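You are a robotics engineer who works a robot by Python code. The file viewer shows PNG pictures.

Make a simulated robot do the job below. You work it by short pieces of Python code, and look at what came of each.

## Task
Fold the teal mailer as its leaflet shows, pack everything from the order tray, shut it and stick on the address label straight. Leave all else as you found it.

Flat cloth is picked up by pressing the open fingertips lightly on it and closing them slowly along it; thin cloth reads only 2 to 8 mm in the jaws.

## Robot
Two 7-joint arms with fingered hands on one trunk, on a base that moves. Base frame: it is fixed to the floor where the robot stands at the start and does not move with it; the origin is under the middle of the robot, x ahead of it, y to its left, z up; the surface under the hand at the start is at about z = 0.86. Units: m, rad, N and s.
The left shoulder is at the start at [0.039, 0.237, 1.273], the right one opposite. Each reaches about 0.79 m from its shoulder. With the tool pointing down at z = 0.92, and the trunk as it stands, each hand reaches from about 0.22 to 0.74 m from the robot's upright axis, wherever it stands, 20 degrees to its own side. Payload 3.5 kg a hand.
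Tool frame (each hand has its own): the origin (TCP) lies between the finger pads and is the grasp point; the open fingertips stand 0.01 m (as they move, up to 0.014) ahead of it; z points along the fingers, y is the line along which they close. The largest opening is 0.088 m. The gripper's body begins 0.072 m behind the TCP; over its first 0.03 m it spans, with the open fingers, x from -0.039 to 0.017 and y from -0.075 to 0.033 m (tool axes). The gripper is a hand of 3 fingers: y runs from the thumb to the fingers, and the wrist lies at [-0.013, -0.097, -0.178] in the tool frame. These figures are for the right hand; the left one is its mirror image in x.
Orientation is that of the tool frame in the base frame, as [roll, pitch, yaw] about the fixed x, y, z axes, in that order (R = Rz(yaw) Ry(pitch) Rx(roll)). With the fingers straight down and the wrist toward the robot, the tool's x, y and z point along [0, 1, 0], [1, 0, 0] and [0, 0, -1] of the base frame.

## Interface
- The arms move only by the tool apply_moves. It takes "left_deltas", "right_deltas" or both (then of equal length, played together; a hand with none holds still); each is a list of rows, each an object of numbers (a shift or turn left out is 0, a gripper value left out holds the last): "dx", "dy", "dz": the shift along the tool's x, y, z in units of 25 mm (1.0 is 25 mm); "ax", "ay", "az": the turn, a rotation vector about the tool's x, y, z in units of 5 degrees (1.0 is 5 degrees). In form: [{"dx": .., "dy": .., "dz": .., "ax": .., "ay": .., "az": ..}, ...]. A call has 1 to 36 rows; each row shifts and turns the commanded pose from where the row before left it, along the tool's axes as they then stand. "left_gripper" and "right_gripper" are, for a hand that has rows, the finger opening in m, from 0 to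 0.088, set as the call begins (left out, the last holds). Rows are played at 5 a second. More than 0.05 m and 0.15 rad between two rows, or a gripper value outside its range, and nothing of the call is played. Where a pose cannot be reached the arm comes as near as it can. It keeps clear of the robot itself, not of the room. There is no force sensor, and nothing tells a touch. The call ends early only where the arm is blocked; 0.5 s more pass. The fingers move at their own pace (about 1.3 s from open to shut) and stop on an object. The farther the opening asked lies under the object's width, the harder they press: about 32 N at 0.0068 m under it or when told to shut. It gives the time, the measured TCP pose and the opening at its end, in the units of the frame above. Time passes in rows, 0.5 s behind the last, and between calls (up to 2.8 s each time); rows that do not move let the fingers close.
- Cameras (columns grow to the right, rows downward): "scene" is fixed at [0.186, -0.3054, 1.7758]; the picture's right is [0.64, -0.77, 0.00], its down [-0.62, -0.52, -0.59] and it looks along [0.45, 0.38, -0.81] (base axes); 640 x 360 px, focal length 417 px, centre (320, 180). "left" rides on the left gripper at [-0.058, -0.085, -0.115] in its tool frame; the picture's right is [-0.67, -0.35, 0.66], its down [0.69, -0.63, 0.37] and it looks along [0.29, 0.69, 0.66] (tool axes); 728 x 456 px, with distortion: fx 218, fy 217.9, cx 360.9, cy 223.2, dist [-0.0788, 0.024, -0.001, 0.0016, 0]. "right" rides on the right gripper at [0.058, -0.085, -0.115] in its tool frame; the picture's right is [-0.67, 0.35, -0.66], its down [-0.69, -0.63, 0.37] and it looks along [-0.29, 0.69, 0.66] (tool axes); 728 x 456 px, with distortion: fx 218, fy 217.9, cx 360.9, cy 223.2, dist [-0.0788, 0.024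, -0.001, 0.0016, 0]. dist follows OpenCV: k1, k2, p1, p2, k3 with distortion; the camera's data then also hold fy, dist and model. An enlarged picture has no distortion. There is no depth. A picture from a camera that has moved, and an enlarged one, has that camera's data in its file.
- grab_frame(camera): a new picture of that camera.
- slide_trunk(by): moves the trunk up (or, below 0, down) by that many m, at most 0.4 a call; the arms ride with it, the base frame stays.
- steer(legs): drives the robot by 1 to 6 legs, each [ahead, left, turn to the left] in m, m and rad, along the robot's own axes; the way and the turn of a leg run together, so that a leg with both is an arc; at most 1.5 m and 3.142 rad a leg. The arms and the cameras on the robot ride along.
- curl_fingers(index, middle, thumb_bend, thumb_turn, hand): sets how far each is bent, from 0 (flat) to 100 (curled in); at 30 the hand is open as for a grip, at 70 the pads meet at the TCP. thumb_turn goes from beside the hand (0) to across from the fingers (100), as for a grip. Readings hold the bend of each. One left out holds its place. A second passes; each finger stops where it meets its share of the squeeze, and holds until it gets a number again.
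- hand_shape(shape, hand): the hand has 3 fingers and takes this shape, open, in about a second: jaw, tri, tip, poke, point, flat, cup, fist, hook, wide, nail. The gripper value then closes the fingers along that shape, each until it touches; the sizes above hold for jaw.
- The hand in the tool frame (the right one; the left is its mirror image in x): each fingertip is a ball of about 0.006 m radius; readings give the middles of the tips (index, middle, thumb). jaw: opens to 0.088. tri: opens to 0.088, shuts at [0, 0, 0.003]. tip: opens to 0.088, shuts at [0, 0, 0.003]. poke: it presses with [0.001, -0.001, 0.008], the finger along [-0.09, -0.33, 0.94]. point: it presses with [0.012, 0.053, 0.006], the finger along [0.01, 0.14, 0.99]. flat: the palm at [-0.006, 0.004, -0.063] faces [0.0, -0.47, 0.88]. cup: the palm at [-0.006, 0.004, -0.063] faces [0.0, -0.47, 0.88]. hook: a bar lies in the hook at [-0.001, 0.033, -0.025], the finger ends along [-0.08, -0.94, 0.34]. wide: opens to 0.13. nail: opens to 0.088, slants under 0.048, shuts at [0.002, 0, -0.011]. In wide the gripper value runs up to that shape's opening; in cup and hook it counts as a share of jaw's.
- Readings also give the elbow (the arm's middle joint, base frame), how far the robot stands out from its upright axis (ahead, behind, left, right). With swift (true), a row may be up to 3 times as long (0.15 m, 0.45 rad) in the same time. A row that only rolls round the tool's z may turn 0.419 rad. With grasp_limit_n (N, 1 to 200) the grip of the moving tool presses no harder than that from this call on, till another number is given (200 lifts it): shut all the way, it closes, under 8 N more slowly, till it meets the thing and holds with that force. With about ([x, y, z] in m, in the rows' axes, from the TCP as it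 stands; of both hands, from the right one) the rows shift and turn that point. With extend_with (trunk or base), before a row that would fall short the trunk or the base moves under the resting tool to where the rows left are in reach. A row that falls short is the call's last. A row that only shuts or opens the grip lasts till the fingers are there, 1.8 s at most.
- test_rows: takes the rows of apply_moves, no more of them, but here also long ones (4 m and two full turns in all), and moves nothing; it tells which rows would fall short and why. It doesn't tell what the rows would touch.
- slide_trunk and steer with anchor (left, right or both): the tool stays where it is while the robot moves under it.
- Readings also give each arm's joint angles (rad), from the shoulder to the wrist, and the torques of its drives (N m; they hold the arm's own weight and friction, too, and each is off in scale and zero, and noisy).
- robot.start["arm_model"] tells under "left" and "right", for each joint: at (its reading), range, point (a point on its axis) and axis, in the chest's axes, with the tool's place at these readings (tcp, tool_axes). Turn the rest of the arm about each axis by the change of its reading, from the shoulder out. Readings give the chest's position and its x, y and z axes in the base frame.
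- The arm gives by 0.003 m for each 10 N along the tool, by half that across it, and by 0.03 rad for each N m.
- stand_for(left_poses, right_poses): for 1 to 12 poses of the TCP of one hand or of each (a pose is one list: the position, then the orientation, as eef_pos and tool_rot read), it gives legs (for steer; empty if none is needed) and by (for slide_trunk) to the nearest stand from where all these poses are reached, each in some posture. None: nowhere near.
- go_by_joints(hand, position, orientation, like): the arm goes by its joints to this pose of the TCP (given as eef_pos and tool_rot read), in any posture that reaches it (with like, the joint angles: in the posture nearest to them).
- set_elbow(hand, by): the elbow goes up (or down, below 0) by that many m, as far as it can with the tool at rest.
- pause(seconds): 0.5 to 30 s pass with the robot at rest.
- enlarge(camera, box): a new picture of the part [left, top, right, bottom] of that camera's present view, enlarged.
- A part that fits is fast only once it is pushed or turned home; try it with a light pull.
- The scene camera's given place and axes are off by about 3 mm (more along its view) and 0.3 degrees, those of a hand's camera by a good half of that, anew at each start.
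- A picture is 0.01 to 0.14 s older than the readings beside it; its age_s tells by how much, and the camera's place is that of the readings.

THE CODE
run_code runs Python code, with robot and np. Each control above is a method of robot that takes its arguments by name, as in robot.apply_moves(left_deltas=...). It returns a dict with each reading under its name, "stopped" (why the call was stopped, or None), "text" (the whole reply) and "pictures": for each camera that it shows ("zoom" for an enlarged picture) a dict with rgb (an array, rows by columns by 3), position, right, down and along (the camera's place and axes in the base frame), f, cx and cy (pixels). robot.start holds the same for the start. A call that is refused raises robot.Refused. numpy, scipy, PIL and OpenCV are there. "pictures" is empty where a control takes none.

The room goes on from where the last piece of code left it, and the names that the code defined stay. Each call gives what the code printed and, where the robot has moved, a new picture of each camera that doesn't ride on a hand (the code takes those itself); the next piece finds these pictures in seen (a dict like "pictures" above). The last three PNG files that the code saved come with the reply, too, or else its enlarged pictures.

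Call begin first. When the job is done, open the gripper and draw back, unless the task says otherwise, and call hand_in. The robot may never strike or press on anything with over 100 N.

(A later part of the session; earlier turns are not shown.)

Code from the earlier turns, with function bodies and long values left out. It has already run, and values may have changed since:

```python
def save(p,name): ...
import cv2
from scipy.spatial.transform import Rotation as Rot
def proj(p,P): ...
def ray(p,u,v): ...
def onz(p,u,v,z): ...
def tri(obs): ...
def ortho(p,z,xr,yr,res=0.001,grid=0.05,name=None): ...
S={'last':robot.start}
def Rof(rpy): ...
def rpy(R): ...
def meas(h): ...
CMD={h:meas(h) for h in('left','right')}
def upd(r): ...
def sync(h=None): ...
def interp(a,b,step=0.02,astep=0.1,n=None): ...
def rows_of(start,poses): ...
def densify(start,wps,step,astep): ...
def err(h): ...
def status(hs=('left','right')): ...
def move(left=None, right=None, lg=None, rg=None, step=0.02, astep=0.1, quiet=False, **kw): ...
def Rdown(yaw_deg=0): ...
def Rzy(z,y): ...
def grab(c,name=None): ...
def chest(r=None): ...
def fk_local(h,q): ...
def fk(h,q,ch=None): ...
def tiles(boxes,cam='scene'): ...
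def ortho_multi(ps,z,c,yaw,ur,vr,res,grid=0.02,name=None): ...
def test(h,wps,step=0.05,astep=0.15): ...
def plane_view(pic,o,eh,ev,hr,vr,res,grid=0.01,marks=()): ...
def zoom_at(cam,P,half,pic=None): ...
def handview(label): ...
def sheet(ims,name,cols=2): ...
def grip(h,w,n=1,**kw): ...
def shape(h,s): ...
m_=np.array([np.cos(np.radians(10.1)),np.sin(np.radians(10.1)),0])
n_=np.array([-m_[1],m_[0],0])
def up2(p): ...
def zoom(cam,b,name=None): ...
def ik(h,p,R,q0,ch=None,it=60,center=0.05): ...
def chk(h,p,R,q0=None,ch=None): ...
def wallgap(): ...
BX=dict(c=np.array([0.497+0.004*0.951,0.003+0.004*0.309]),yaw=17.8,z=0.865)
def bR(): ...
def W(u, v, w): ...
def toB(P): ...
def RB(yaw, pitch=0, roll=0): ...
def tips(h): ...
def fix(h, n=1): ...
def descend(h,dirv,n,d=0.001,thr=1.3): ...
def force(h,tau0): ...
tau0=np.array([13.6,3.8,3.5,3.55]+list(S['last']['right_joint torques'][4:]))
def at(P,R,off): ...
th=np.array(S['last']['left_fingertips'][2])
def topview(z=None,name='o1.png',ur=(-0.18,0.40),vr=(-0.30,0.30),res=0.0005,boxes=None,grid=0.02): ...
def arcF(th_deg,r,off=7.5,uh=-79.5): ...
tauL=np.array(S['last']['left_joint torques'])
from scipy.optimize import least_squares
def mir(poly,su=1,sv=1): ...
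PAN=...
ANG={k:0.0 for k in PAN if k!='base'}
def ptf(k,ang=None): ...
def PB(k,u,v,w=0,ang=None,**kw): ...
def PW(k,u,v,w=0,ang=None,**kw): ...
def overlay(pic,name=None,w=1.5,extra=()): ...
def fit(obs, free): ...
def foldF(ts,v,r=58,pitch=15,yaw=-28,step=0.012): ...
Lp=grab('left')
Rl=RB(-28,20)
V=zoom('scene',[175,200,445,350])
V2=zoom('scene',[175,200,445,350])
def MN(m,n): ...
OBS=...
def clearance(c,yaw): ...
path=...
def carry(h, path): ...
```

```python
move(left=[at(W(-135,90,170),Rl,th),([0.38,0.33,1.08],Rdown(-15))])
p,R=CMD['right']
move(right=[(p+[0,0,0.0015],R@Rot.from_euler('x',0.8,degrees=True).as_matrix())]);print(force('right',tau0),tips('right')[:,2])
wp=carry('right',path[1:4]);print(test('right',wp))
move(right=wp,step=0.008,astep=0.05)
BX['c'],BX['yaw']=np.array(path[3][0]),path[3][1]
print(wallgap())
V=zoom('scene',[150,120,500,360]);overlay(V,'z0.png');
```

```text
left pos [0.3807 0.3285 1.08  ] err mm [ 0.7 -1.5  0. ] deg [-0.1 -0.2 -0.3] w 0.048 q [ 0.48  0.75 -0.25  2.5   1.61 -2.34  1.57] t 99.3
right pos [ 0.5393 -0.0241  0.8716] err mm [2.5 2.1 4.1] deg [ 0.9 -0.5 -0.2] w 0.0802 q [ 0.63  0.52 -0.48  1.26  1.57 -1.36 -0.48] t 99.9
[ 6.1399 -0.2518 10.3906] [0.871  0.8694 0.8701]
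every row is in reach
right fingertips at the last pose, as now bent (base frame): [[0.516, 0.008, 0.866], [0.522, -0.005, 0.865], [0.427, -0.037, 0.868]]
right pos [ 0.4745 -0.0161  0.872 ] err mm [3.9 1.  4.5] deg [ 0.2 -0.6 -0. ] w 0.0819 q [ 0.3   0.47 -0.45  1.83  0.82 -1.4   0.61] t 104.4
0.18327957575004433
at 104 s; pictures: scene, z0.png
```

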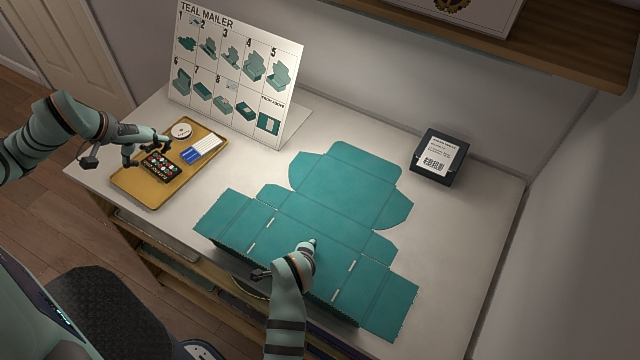

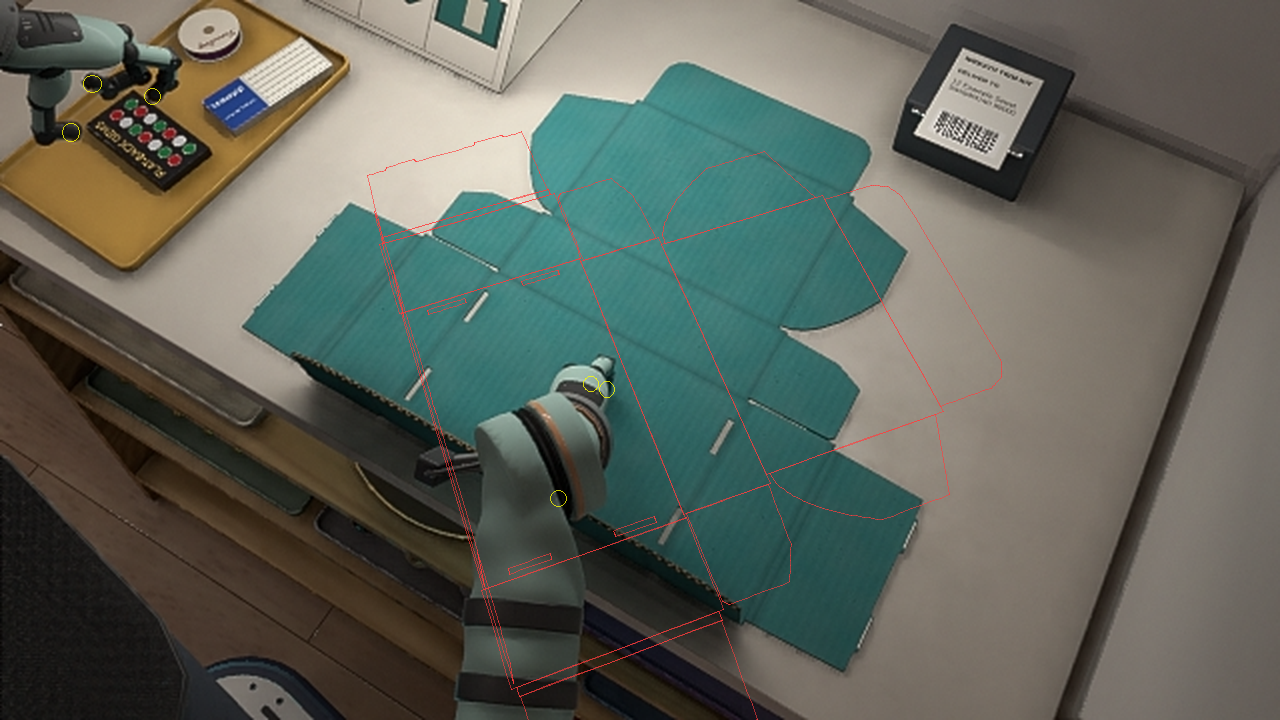

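```python
p,R=CMD['right']
move(right=[(p+[0,0,0.11],R),([0.47,-0.22,1.05],Rdown(25))]);print(wallgap())
r=upd(robot.steer(legs=[[-0.06,-0.008,0.0]]));sync();print(r['robot x, y, heading'],wallgap())
BX['c'],BX['yaw']=np.array([0.47,0.0]),7
fit([(V,243,327,'IL',(-73,273,1.5)),(V,351,204,'IL',(73,273,1.5)),(V,921,501,'IR',(73,-273,1.5)),(V,846,669,'IR',(-73,-273,1.5)),(V,565,94,'dL',(275,175,1.5)),(V,907,251,'dR',(275,-175,1.5))],['pose'])
V=zoom('scene',[150,120,500,360]);overlay(V,'z0.png');
```

```text
right pos [ 0.4729 -0.2212  1.0526] err mm [ 2.9 -1.2  2.6] deg [ 0.1 -0.1  0. ] w 0.081 q [ 0.3   0.9   0.12  1.92  1.64 -1.78  0.47] t 108.8
0.07387329179382852
[-0.0445, 0.1292, -0.0] 0.07686723089137211
fit [0.4924 0.0108] 9.71 {} res mm [0.5 1.4 2.8 2.  0.9 0.5]
at 111 s; pictures: scene, z0.png
```

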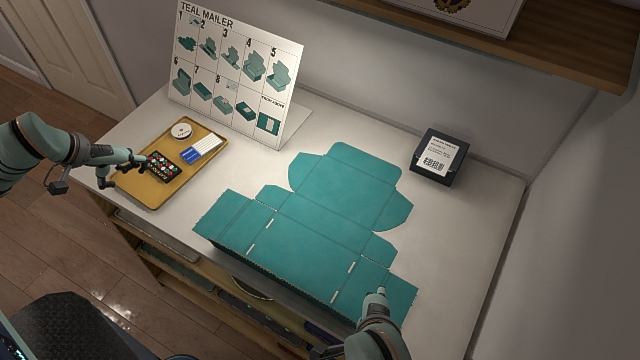

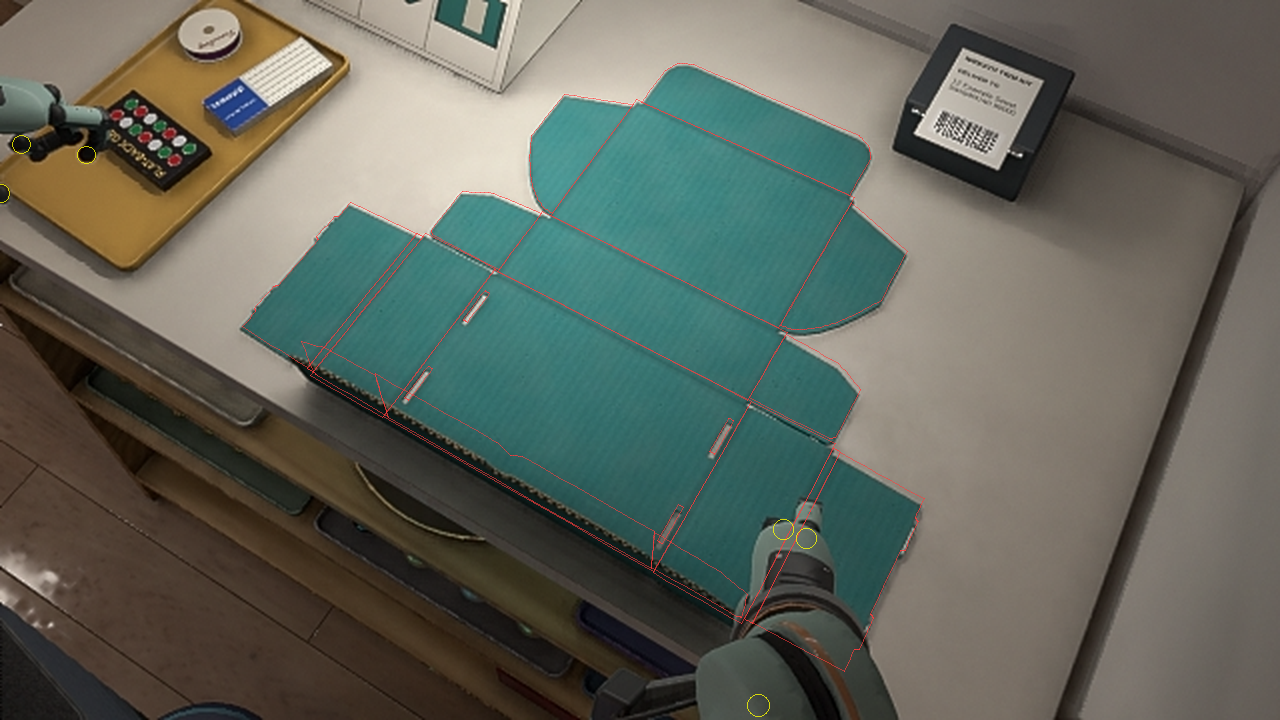

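```python
Va=zoom('scene',[195,215,315,305]);
upd(robot.pause(seconds=20))
Vb=zoom('scene',[195,215,315,305]);
overlay(Va,'z0.png');overlay(Vb,'z1.png');
```

```text
at 133 s; pictures: scene, z0.png, z1.png
```

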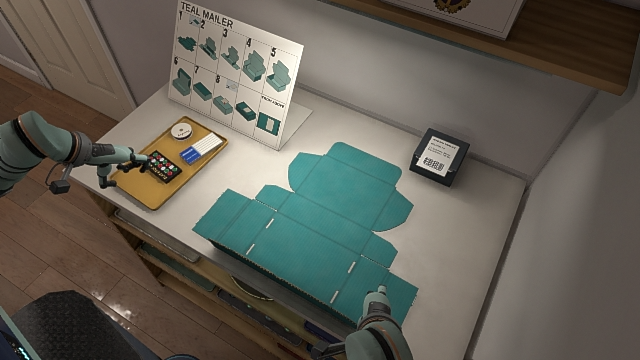

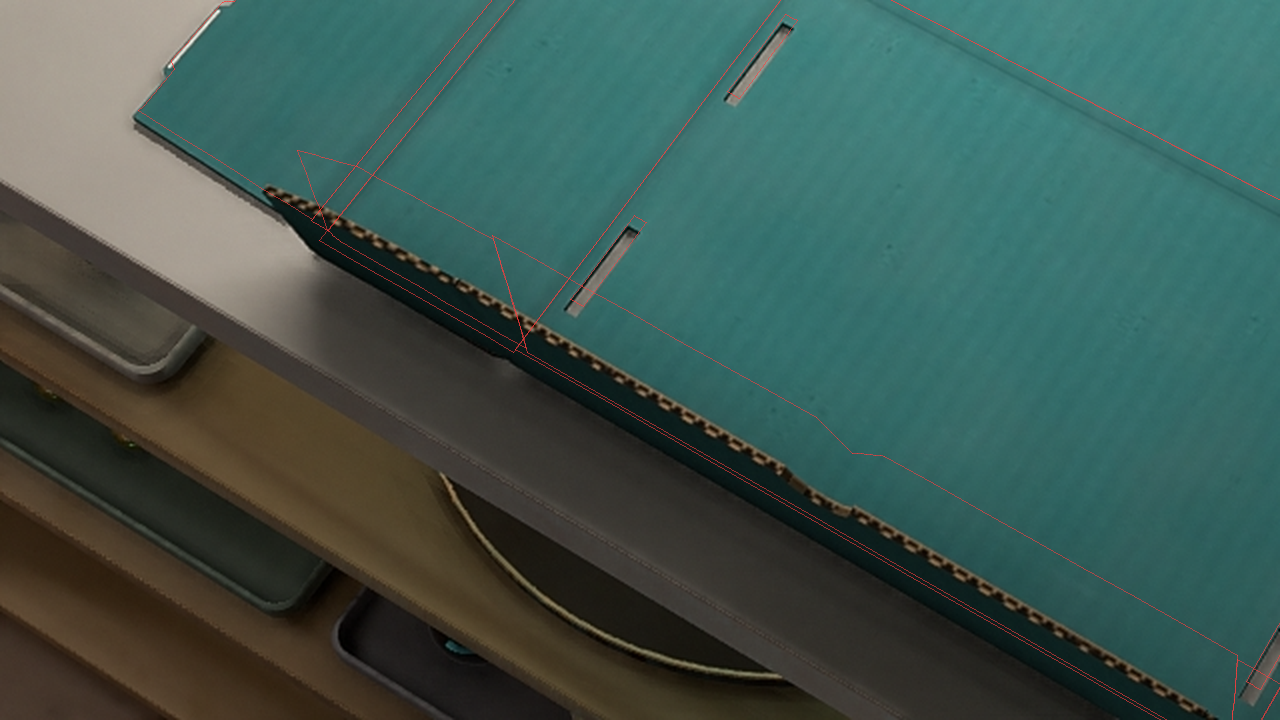

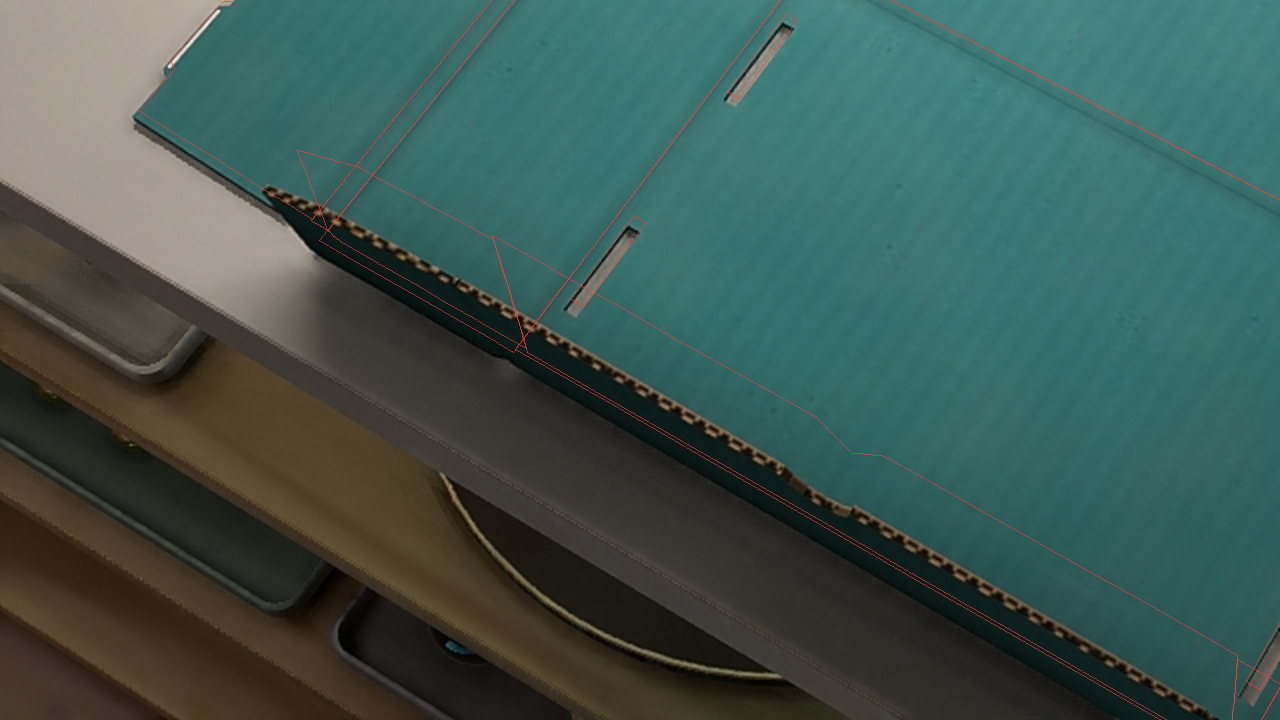

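```python
from scipy import ndimage as ndi
def teal(rgb):
    f=cv2.GaussianBlur(rgb.astype(np.float32),(0,0),1.0)
    return (f[...,1]+f[...,2]-2*f[...,0])/(f.sum(-1)+12)
def autofit(pics,free=('pose',),rng=(15,8,4,3),panels=None,verbose=True):
    if isinstance(pics,dict):pics=[pics]
    names=[f for f in free if f!='pose'];pose='pose' in free
    TM=[teal(p['rgb']) for p in pics];GR=[cv2.GaussianBlur(p['rgb'].astype(np.float32).mean(-1),(0,0),1) for p in pics]
    def setx(x):
        i=0
        if pose: BX['c']=np.array(x[:2])/1000;BX['yaw']=x[2];i=3
        for j,nm in enumerate(names): ANG[nm]=x[i+j]
    def Wn(k,Q):
        R,t=ptf(k);return np.array([*BX['c'],BX['z']])+(Q@R.T+t)@bR().T/1000
    for rg in rng:
        data=[]
        for p,tm,gr in zip(pics,TM,GR):
            H,Wd=tm.shape;mask=np.zeros((H,Wd),np.uint8)
            for k in PAN:
                for w in(-1.5,1.5):
                    P=Wn(k,np.array([(u,v,w) for u,v in PAN[k][2]]))
                    cv2.fillPoly(mask,[np.clip(np.round(proj(p,P)*8),-1e5,1e5).astype(np.int32)],1,shift=3)
            for k in (panels or PAN):
                pl=np.array(PAN[k][2],float)
                for i in range(len(pl)):
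                    a,b=pl[i],pl[(i+1)%len(pl)];L=np.linalg.norm(b-a)
                    if L<12: continue
                    ts=np.linspace(0,1,int(L/6)+2)[1:-1]
                    for w in(1.5,-1.5):
                        Q=np.c_[a+ts[:,None]*(b-a),np.full(len(ts),w)];P=Wn(k,Q);uv=proj(p,P)
                        d=proj(p,Wn(k,np.array([[*b,w]])))[0]-proj(p,Wn(k,np.array([[*a,w]])))[0]
                        if np.linalg.norm(d)<4: continue
                        nr=np.array([d[1],-d[0]])/np.linalg.norm(d)
                        for q,PP,x in zip(Q,P,uv):
                            sc_=p['f']/((PP-p['position'])@p['along'])/1000
                            if not(10<x[0]<Wd-10 and 10<x[1]<H-10): continue
                            m1=mask[int(x[1]+nr[1]*1.8+.5),int(x[0]+nr[0]*1.8+.5)];m2=mask[int(x[1]-nr[1]*1.8+.5),int(x[0]-nr[0]*1.8+.5)]
                            if m1==m2: continue
                            nn=nr if m2 else -nr
                            ss=np.arange(-rg*sc_-2,rg*sc_+2,0.5);xy=x+ss[:,None]*nn
                            t=ndi.map_coordinates(tm,[xy[:,1],xy[:,0]],order=1,mode='nearest')
                            g=ndi.map_coordinates(gr,[xy[:,1],xy[:,0]],order=1,mode='nearest')
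                            idx=[j for j in np.where((t[:-1]>0.17)&(t[1:]<=0.17))[0] if t[min(j+8,len(t)-1)]<0.02 and t[max(j-6,0)]>0.22]
                            if not idx: continue
                            j=min(idx,key=lambda j:abs(ss[j]))
                            data.append((p,k,q,x+ss[j]*nn,nn,sc_))
        groups={}
        for p,k,q,x,nn,s_ in data: groups.setdefault((id(p),k),[p,[]])[1].append(np.r_[q,x,nn,s_])
        G=[(v[0],k[1],np.array(v[1])) for k,v in groups.items()]
        x0=np.array(([BX['c'][0]*1000,BX['c'][1]*1000,BX['yaw']] if pose else [])+[ANG[n] for n in names])
        def f(x):
            setx(x);return np.concatenate([((proj(p,Wn(k,A[:,:3]))-A[:,3:5])*A[:,5:7]).sum(1)/A[:,7] for p,k,A in G]+[0.02*(x-x0)])
        s=least_squares(f,x0,loss='cauchy',f_scale=max(0.7,rg/5),diff_step=None,x_scale=1.0);setx(s.x)
    if verbose: print('autofit',BX['c'],round(BX['yaw'],2),{n:round(float(ANG[n]),1) for n in names},'n',len(data),'med',round(float(np.median(np.abs(s.fun))),2))
ANG['F']=80
V=zoom('scene',[150,120,500,360]);autofit(V);overlay(V,'z0.png')
fit([(Vb,266,190,'eFL',(-133,194,0))],['F'])
shape('left','jaw');grip('left',0.05)
Rl=RB(0)
chk('left',W(-85,45,48),Rl)
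print(test('left',[(W(-85,45,150),Rl),(W(-85,45,48),Rl)]))
```

```text
autofit [0.4892 0.0115] 9.38 {} n 423 med 0.83
fit [0.4892 0.0115] 9.38 {'F': np.float64(79.9)} res mm [1.6]
left q [ 0.8  -0.04 -0.98  1.41  0.66 -2.02  2.  ] err 0.0 0.0 margin 0.37 elbow [0.196 0.304 1.053]
every row is in reach
left fingertips at the last pose, as now bent (base frame): [[0.43, 0.042, 0.905], [0.428, 0.056, 0.906], [0.368, 0.037, 0.906]]
at 140 s; pictures: scene, z0.png
```

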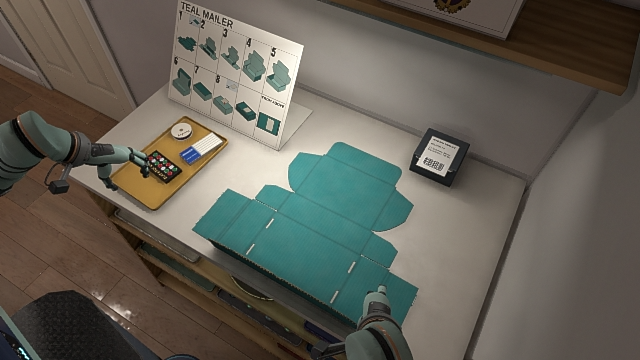

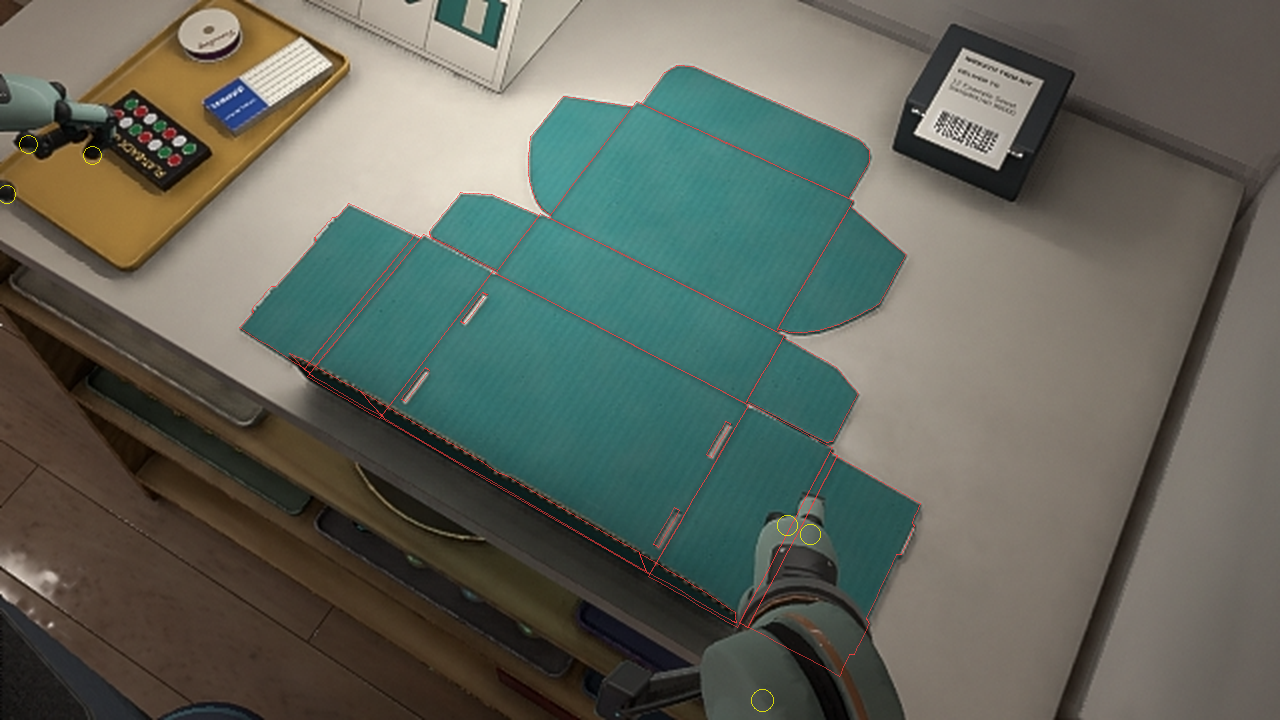

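```python
Rl=RB(0,10);P=PW('F',-79-42,40,0)
move(left=[([0.36,0.2,1.05],Rl),(P-Rl[:,2]*0.07,Rl)]);fix('left')
move(left=[(P,Rl)],step=0.012)
grip('left',0.0,grasp_limit_n=20);print(S['last']['left_width'],S['last']['left_fingertips'])
path=[((0.478,0.012),5),((0.475,0.015),-10),((0.475,0.03),-30)]
wp=carry('left',path);print(test('left',wp))
move(left=wp,step=0.008,astep=0.05)
BX['c'],BX['yaw']=np.array(path[-1][0]),path[-1][1]
V=zoom('scene',[150,120,500,360]);overlay(V,'z0.png');
```

```text
left pos [0.3873 0.0337 0.9713] err mm [ 1.8 -1.2 -1.5] deg [0.1 0.4 0. ] w 0.0503 q [ 1.    0.04 -1.16  1.6   0.91 -2.3   2.37] t 145.7
left pos [0.3981 0.0369 0.9041] err mm [0.7 0.  0.3] deg [ 0.2 -0.3  0. ] w 0.0503 q [ 1.    0.05 -1.32  1.44  0.76 -2.01  2.34] t 148.0
0.0002 [[-0.0055, 0.0004, 0.0027], [0.0091, 0.0026, 0.0029], [-0.0002, -0.0083, 0.0028]]
every row is in reach
left fingertips at the last pose, as now bent (base frame): [[0.418, 0.103, 0.901], [0.426, 0.115, 0.901], [0.413, 0.113, 0.9]]
left pos [0.4195 0.1074 0.9036] err mm [-0.7 -0.4 -0.2] deg [-0.1 -0.4  0.2] w 0.0002 q [ 1.17  0.56 -1.57  1.75  0.56 -1.08  1.72] t 153.8
at 154 s; pictures: scene, z0.png
```

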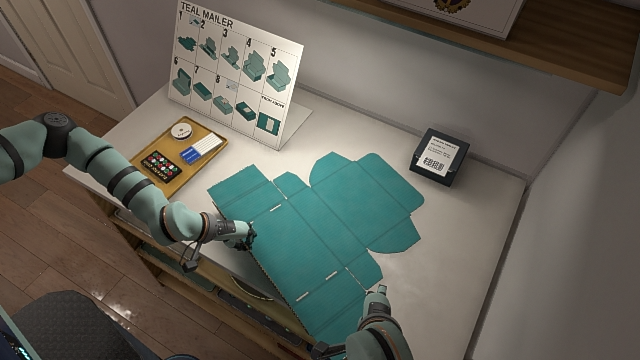

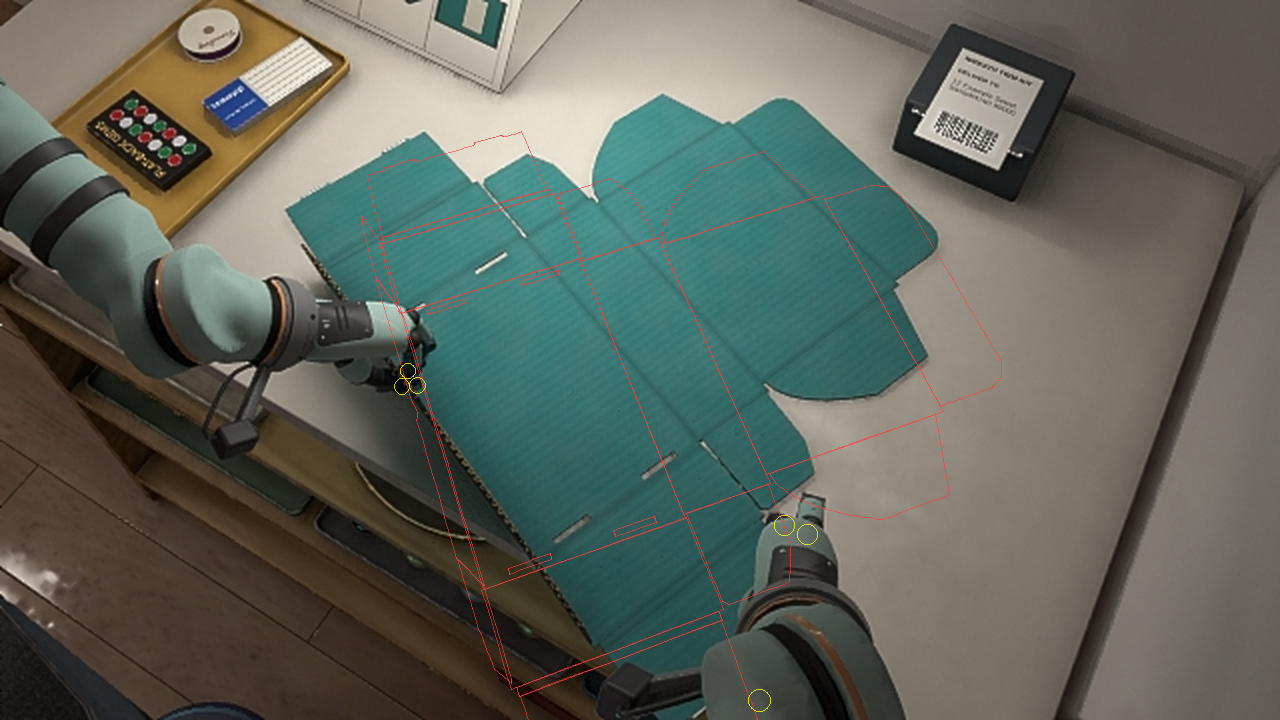

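```python
fit([(V,286,210,'IL',(-73,273,1.5)),(V,424,132,'IL',(73,273,1.5)),(V,663,95,'dL',(275,175,1.5)),(V,928,356,'dR',(275,-175,1.5))],['pose'])
autofit(V);print(clearance(BX['c'],BX['yaw']),toB(meas('left')[0]))
def steer_box(h,path,extra=0):
    wp=carry(h,path)
    if extra:
        wp=[(p,Rot.from_euler('z',extra*(i+1)/len(wp),degrees=True).as_matrix()@R) for i,(p,R) in enumerate(wp)]
    t=test(h,wp)
    if 'every row' not in t: print(t);return False
    move(**{h:wp},step=0.008,astep=0.05)
    BX['c'],BX['yaw']=np.array(path[-1][0]),path[-1][1];return True
def seek(V,dy=(-8,0,8),free=('pose',)):
    autofit(V,free,rng=(40,25,15,8,4,3))
steer_box('left',[((0.474,0.045),-25),((0.474,0.045),-42)])
V=zoom('scene',[150,120,500,360]);seek(V);overlay(V,'z0.png');print(clearance(BX['c'],BX['yaw']))
```

```text
fit [0.4867 0.0479] -12.66 {} res mm [0.7 1.6 0.9 0.2]
autofit [0.4866 0.0487] -12.58 {} n 290 med 0.71
{'leaf': 0.076, 'disp': 0.036, 'tray': 0.069, 'wall': 0.183, 'mmin': 0.315} [-78.3086  42.6933  41.1   ]
left pos [0.4453 0.13   0.903 ] err mm [ 0.1  0.8 -0.8] deg [-0.  -0.3  0.4] w 0.0002 q [ 1.41  0.63 -1.87  1.55  0.57 -0.22  1.15] t 158.6
autofit [0.47  0.043] -43.98 {} n 296 med 0.64
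{'leaf': 0.055, 'disp': 0.094, 'tray': 0.125, 'wall': 0.107, 'mmin': 0.206}
at 159 s; pictures: scene, z0.png
```

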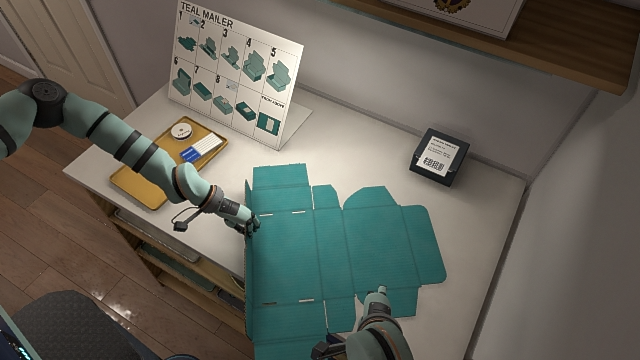

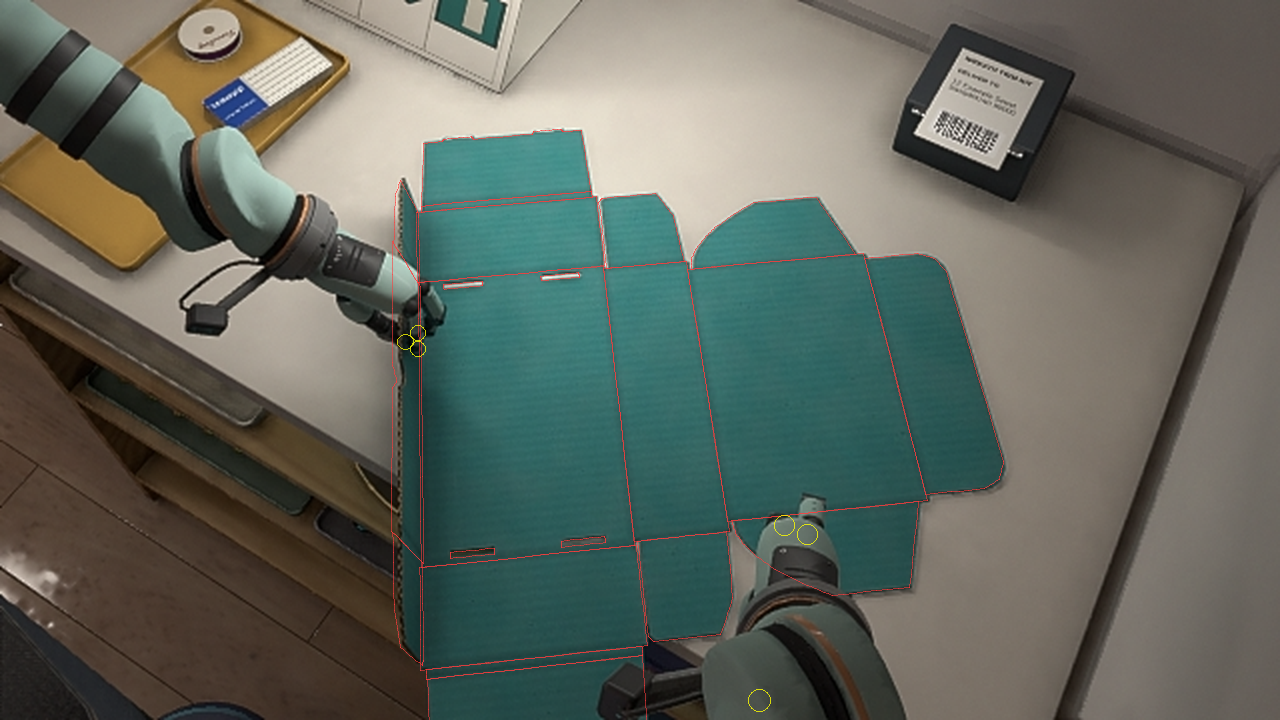

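```python
ok=steer_box('left',[((0.473,0.052),-60),(MN(0.478,-0.015),-85)])
print(S['last']['left_elbow'])
V=zoom('scene',[150,120,500,360]);seek(V);overlay(V,'z0.png');print(clearance(BX['c'],BX['yaw']),BX['c']@m_[:2],BX['c']@n_[:2])
```

```text
left pos [0.512  0.1499 0.9042] err mm [ 0.9 -0.4  0.4] deg [-0.  -0.2  1. ] w 0.0002 q [ 1.36  0.13 -2.29  0.22 -0.14  1.43  0.85] t 164.3
[0.2762, 0.3192, 1.1714]
autofit [0.4945 0.0858] -93.12 {} n 31 med 1.26
{'leaf': 0.116, 'disp': 0.126, 'tray': 0.2, 'wall': 0.117, 'mmin': 0.219} 0.5019122376967158 -0.002236114109612038
at 164 s; pictures: scene, z0.png
```

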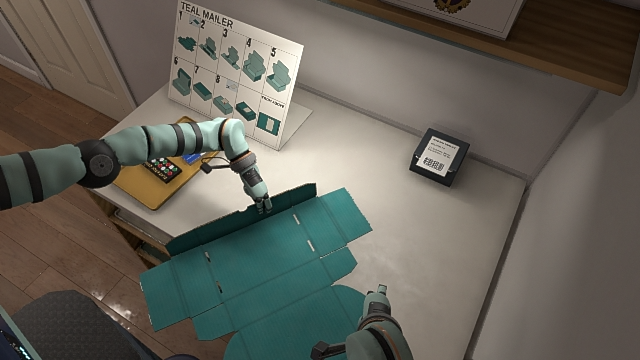

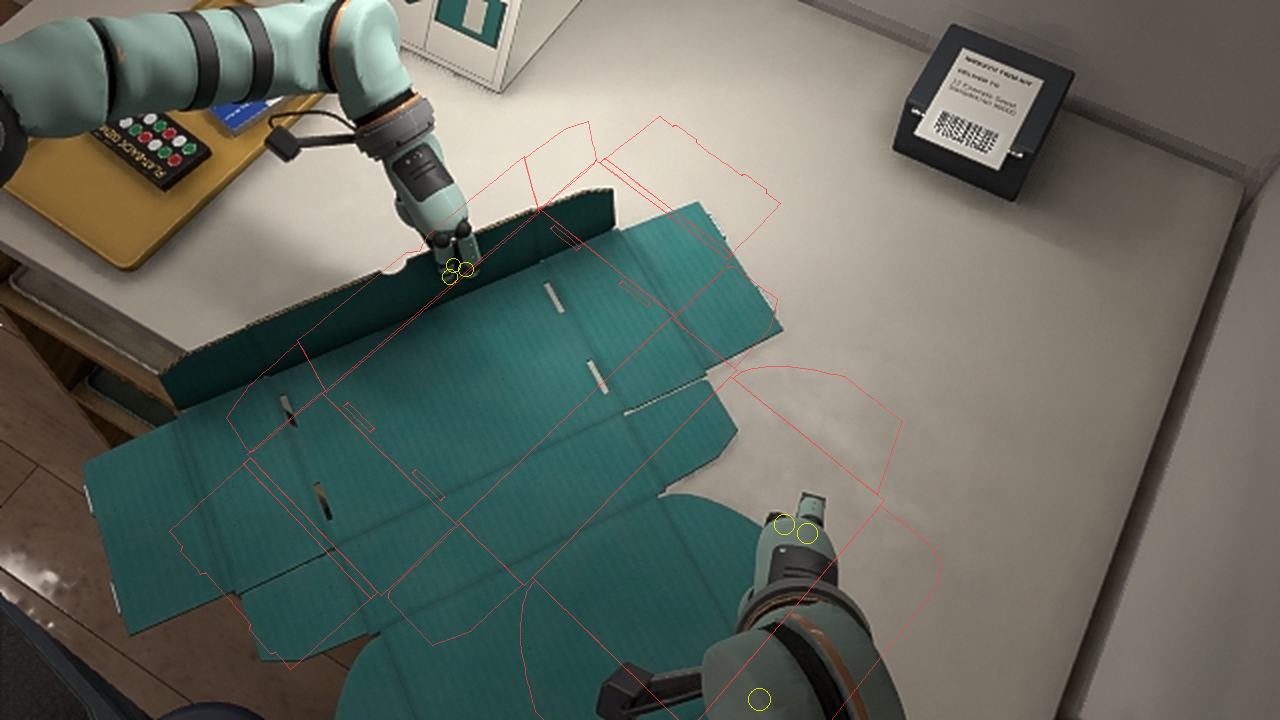

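```python
fit([(V,698,202,'IL',(-73,273,1.5)),(V,783,329,'IL',(73,273,1.5)),(V,737,430,'eBL',(133,194,1.5))],['pose'])
fit([(V,612,189,'eFL',(-133,194,0))],['F'])
fit([(V,83,464,'IR',(-73,-273,1.5)),(V,130,635,'IR',(73,-273,1.5))],['SR'])
overlay(V,'z0.png');print(clearance(BX['c'],BX['yaw']),BX['c']@m_[:2],BX['c']@n_[:2],toB(meas('left')[0]),S['last']['left_fingertips'])
grab('left','l.png');grab('right','r.png');
```

```text
fit [0.4377 0.0954] -112.94 {} res mm [0.5 0.7 0.3]
fit [0.4377 0.0954] -112.94 {'F': np.float64(82.3)} res mm [0.8]
fit [0.4377 0.0954] -112.94 {'SR': np.float64(-0.7)} res mm [2.1 2.5]
{'leaf': 0.183, 'disp': 0.187, 'tray': 0.144, 'wall': 0.158, 'mmin': 0.151} 0.44769236666331547 0.01715191763191528 [-79.1309  47.1432  41.7   ] [[-0.0056, -0.0007, 0.004], [0.0082, 0.0025, 0.0035], [0.003, -0.0075, 0.0025]]
at 167 s; pictures: z0.png, l.png, r.png
```

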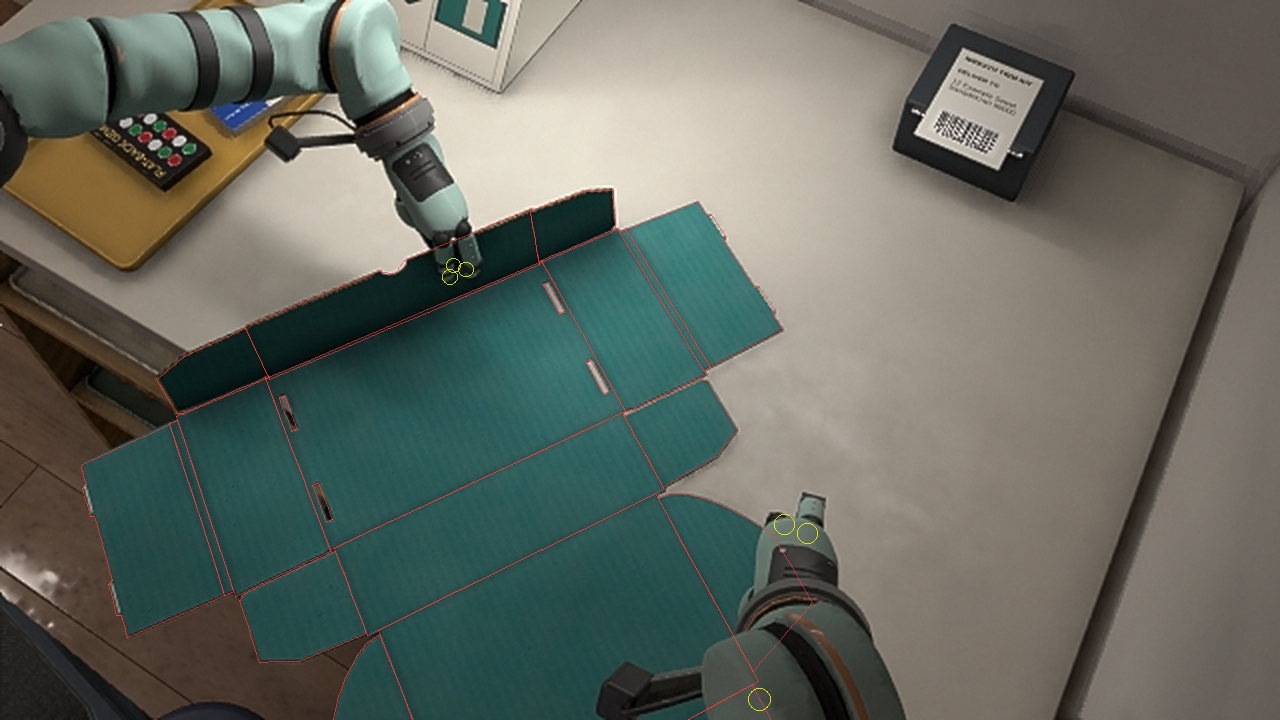

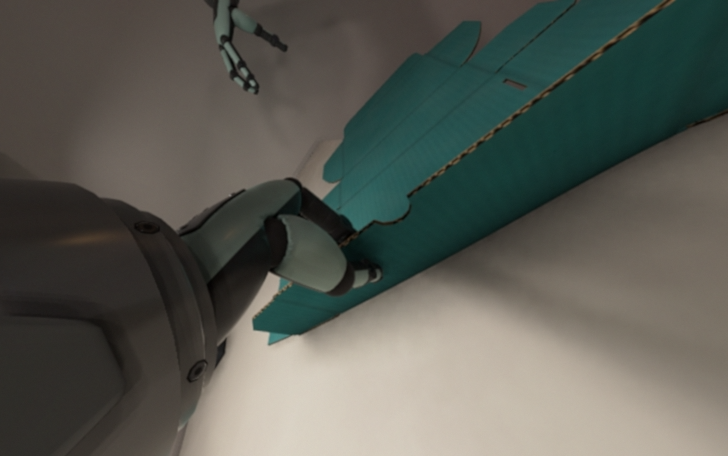

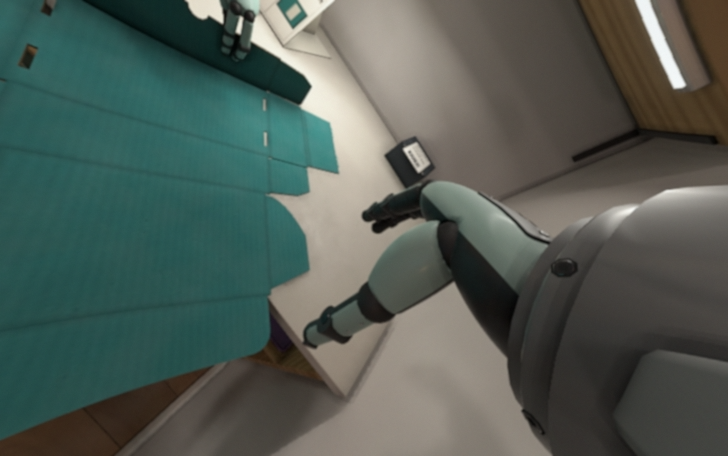

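```python
ANG['SR']=0
ok=steer_box('left',[(MN(0.475,-0.015),-93)])
V=zoom('scene',[150,120,500,360]);seek(V);overlay(V,'z0.png');print(clearance(BX['c'],BX['yaw']),BX['c']@m_[:2],BX['c']@n_[:2])
```

```text
left pos [0.5177 0.1464 0.904 ] err mm [-2.8  1.2  0.2] deg [ 0.1 -0.1  0.2] w 0.0002 q [ 1.5   0.38 -2.14  0.86  0.04  0.72  1.19] t 170.5
autofit [0.4687 0.0709] -93.34 {} n 325 med 0.85
{'leaf': 0.137, 'disp': 0.147, 'tray': 0.218, 'wall': 0.107, 'mmin': 0.191} 0.47385917918325077 -0.012387609841346882
at 171 s; pictures: scene, z0.png
```

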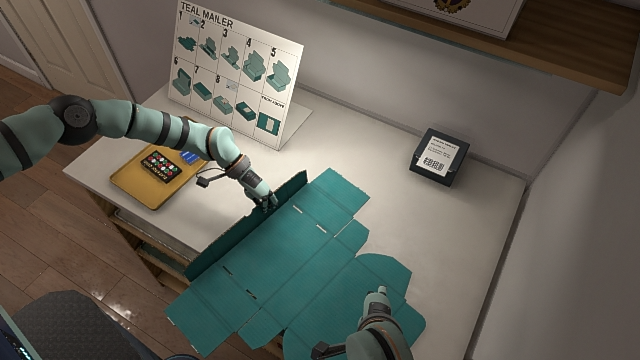

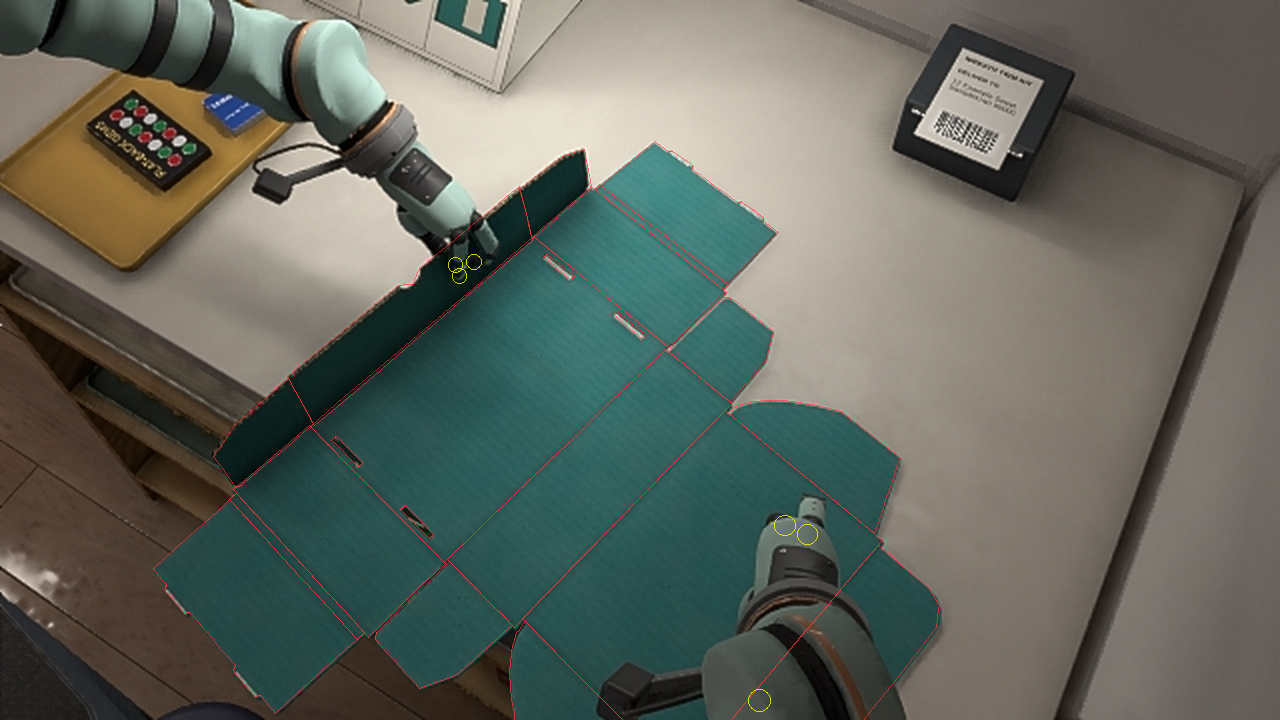

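```python
grip('left',0.04)
p,R=CMD['left']
move(left=[(p-R[:,2]*0.07,R),([0.42,0.22,1.15],Rdown(-50))],right=[([0.41,-0.23,1.17],None)])
r=upd(robot.slide_trunk(by=-0.13));sync();print(r['text'])
V=zoom('scene',[150,120,500,360]);seek(V);overlay(V,'z0.png');
```

```text
left pos [0.4146 0.2196 1.1502] err mm [-5.4 -0.4  0.2] deg [-0.  -0.2  0.7] w 0.0393 q [ 2.5   0.8  -2.57  1.98  0.11  0.17  2.18] t 178.4
right pos [ 0.411  -0.2292  1.1699] err mm [ 1.   0.8 -0.1] deg [0.1 0.1 0. ] w 0.081 q [ 0.53  1.16  0.09  1.92  1.96 -1.91  0.69] t 178.4
time: 180.6
left_eef_pos: [0.4144, 0.22, 1.0217]
left_tool_rot: [3.139, -0.005, 0.71]
left_width: 0.0393
left_shape: jaw
left_bend: [52.0, 52.0, 52.0, 100.0]
left_fingertips: [[-0.0045, 0.026, 0.0035], [0.0093, 0.026, 0.003], [0.0003, -0.0269, 0.0034]]
left_joint angles: [2.69, 0.904, -2.576, 2.131, -0.675, 0.113, 2.979]
left_joint torques: [13.93, 0.11, 2.89, -3.83, 0.21, -0.49, 0.07]
left_elbow: [0.2009, 0.4454, 1.3964]
right_eef_pos: [0.4112, -0.2306, 1.0414]
right_tool_rot: [3.134, -0.002, 2.011]
right_width: 0.081
right_shape: jaw
right_bend: [30.0, 30.0, 35.0, 97.0]
right_fingertips: [[0.0048, 0.0505, 0.0008], [-0.0094, 0.05, 0.0041], [-0.0001, -0.0506, 0.0008]]
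right_joint angles: [0.271, 1.742, 0.091, 2.025, 2.059, -1.197, 0.454]
right_joint torques: [7.29, 9.13, 5.63, -1.44, 0.11, 0.15, 0.0]
right_elbow: [0.0681, -0.4036, 1.1834]
trunk travel left (down, up): [-0.209, 0.245]
robot x, y, heading: [-0.0441, 0.1292, -0.0]
stands out: [0.516, 0.255, 0.381, 0.605]
chest position: [-0.0221, 0.1277, 1.1347]
chest axes: [[0.9875, 0.0024, -0.1573], [-0.0022, 1.0, 0.0012], [0.1573, -0.0009, 0.9875]]
autofit [0.4714 0.069 ] -91.14 {} n 341 med 0.87
at 181 s; pictures: scene, z0.png
```

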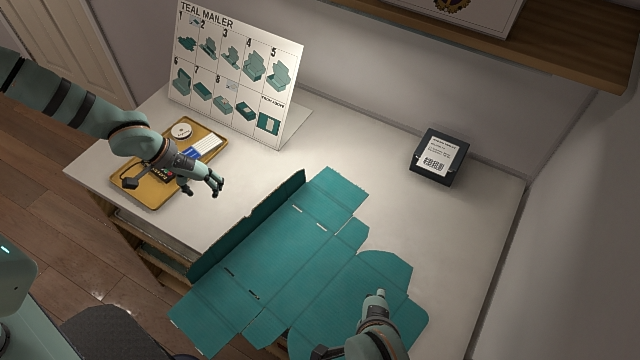

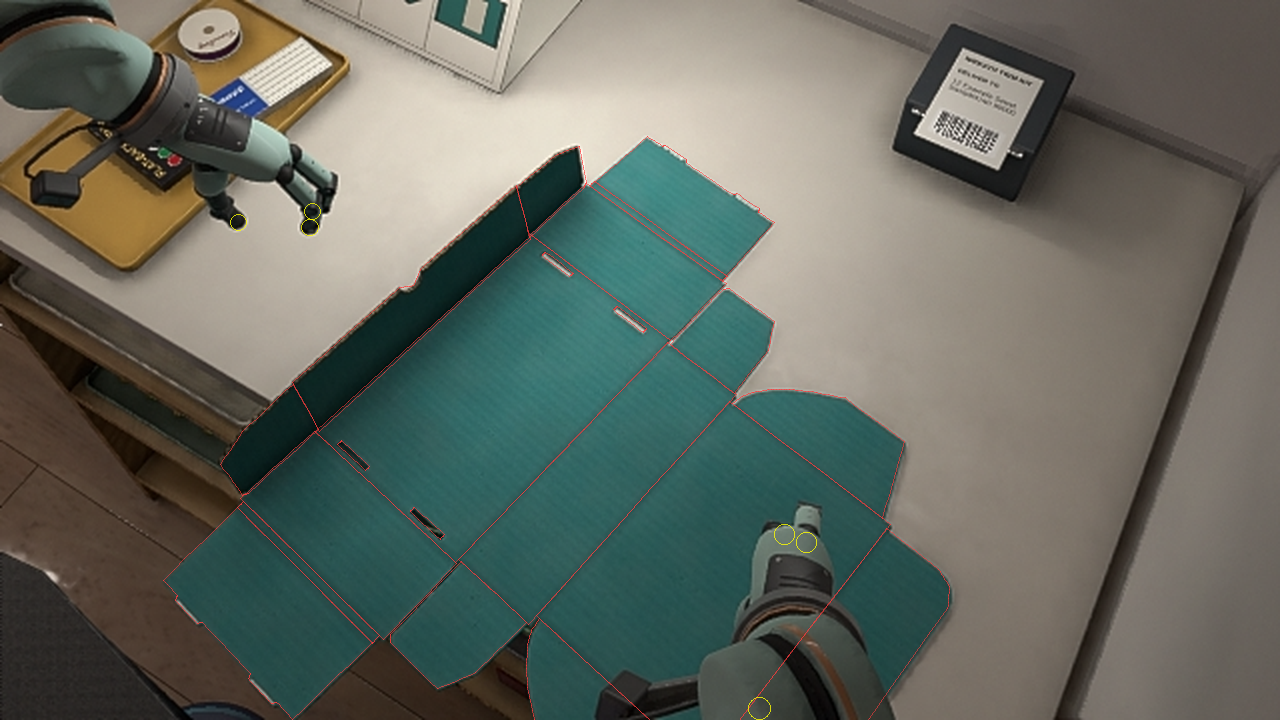

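```python
r=upd(robot.set_elbow(hand='left',by=-0.25));sync();print(r['left_joint angles'],r['left_elbow'],r['left_eef_pos'])
for q0 in([1.0,0.6,-1.0,1.9,1.0,-1.5,1.7],S['last']['left_joint angles']):
    chk('left',W(-12,-60,10),RB(30),q0)
```

```text
[2.684, 0.904, -2.576, 2.129, -0.674, 0.113, 2.978] [0.2025, 0.4448, 1.3954] [0.4159, 0.2209, 1.0208]
left q [ 1.24  0.61 -1.13  1.85  1.33 -1.23  0.75] err 0.0 0.0 margin 0.67 elbow [0.306 0.452 1.037]
left q [ 2.08  0.55 -2.14  1.84  0.9  -0.3   1.4 ] err 0.0 0.0 margin 0.43 elbow [0.322 0.368 1.255]
at 183 s; pictures: scene
```

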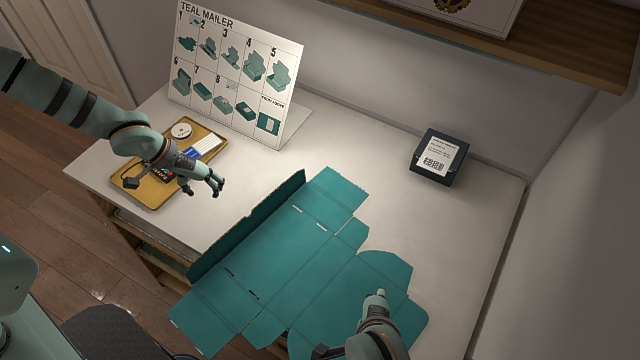

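```python
def jpath(h,q1,n=9):
    q0=np.array(S['last'][h+'_joint angles'])
    for t in np.linspace(0,1,n):
        P,Q,pts,_=fk(h,q0+(q1-q0)*t);print(round(t,2),'tcp',np.round(P,3),'wrist',np.round(pts[5],3),'elbow',np.round(pts[3],3))
def gbj(h,p,R,like):
    r=upd(robot.go_by_joints(hand=h,position=[float(a) for a in p],orientation=[float(a) for a in rpy(R)],like=[float(a) for a in like]));sync(h);status([h]);print(r[h+'_elbow']);return r
pl=W(-30,-50,160);Rl=RB(30)
q1=chk('left',pl,Rl,[1.0,0.6,-1.0,1.9,1.0,-1.5,1.7]);jpath('left',q1)
```

```text
left q [ 1.52  0.74 -0.99  1.88  1.75 -1.42  0.8 ] err 0.0 0.0 margin 0.63 elbow [0.322 0.463 1.135]
0.0 tcp [0.413 0.22  1.025] wrist [0.358 0.301 1.202] elbow [0.203 0.443 1.398]
0.12 tcp [0.421 0.147 1.032] wrist [0.361 0.264 1.186] elbow [0.232 0.439 1.374]
0.25 tcp [0.432 0.092 1.046] wrist [0.36  0.231 1.174] elbow [0.259 0.437 1.347]
0.38 tcp [0.447 0.058 1.058] wrist [0.357 0.203 1.168] elbow [0.281 0.437 1.316]
0.5 tcp [0.462 0.045 1.063] wrist [0.355 0.182 1.168] elbow [0.299 0.439 1.283]
0.62 tcp [0.47  0.048 1.057] wrist [0.356 0.169 1.174] elbow [0.312 0.443 1.248]
0.75 tcp [0.465 0.061 1.044] wrist [0.361 0.165 1.182] elbow [0.321 0.448 1.211]
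0.88 tcp [0.448 0.079 1.03 ] wrist [0.371 0.172 1.192] elbow [0.324 0.455 1.173]
1.0 tcp [0.422 0.1   1.022] wrist [0.386 0.191 1.2  ] elbow [0.322 0.463 1.135]
at 183 s; pictures: none, as the robot has not moved
```

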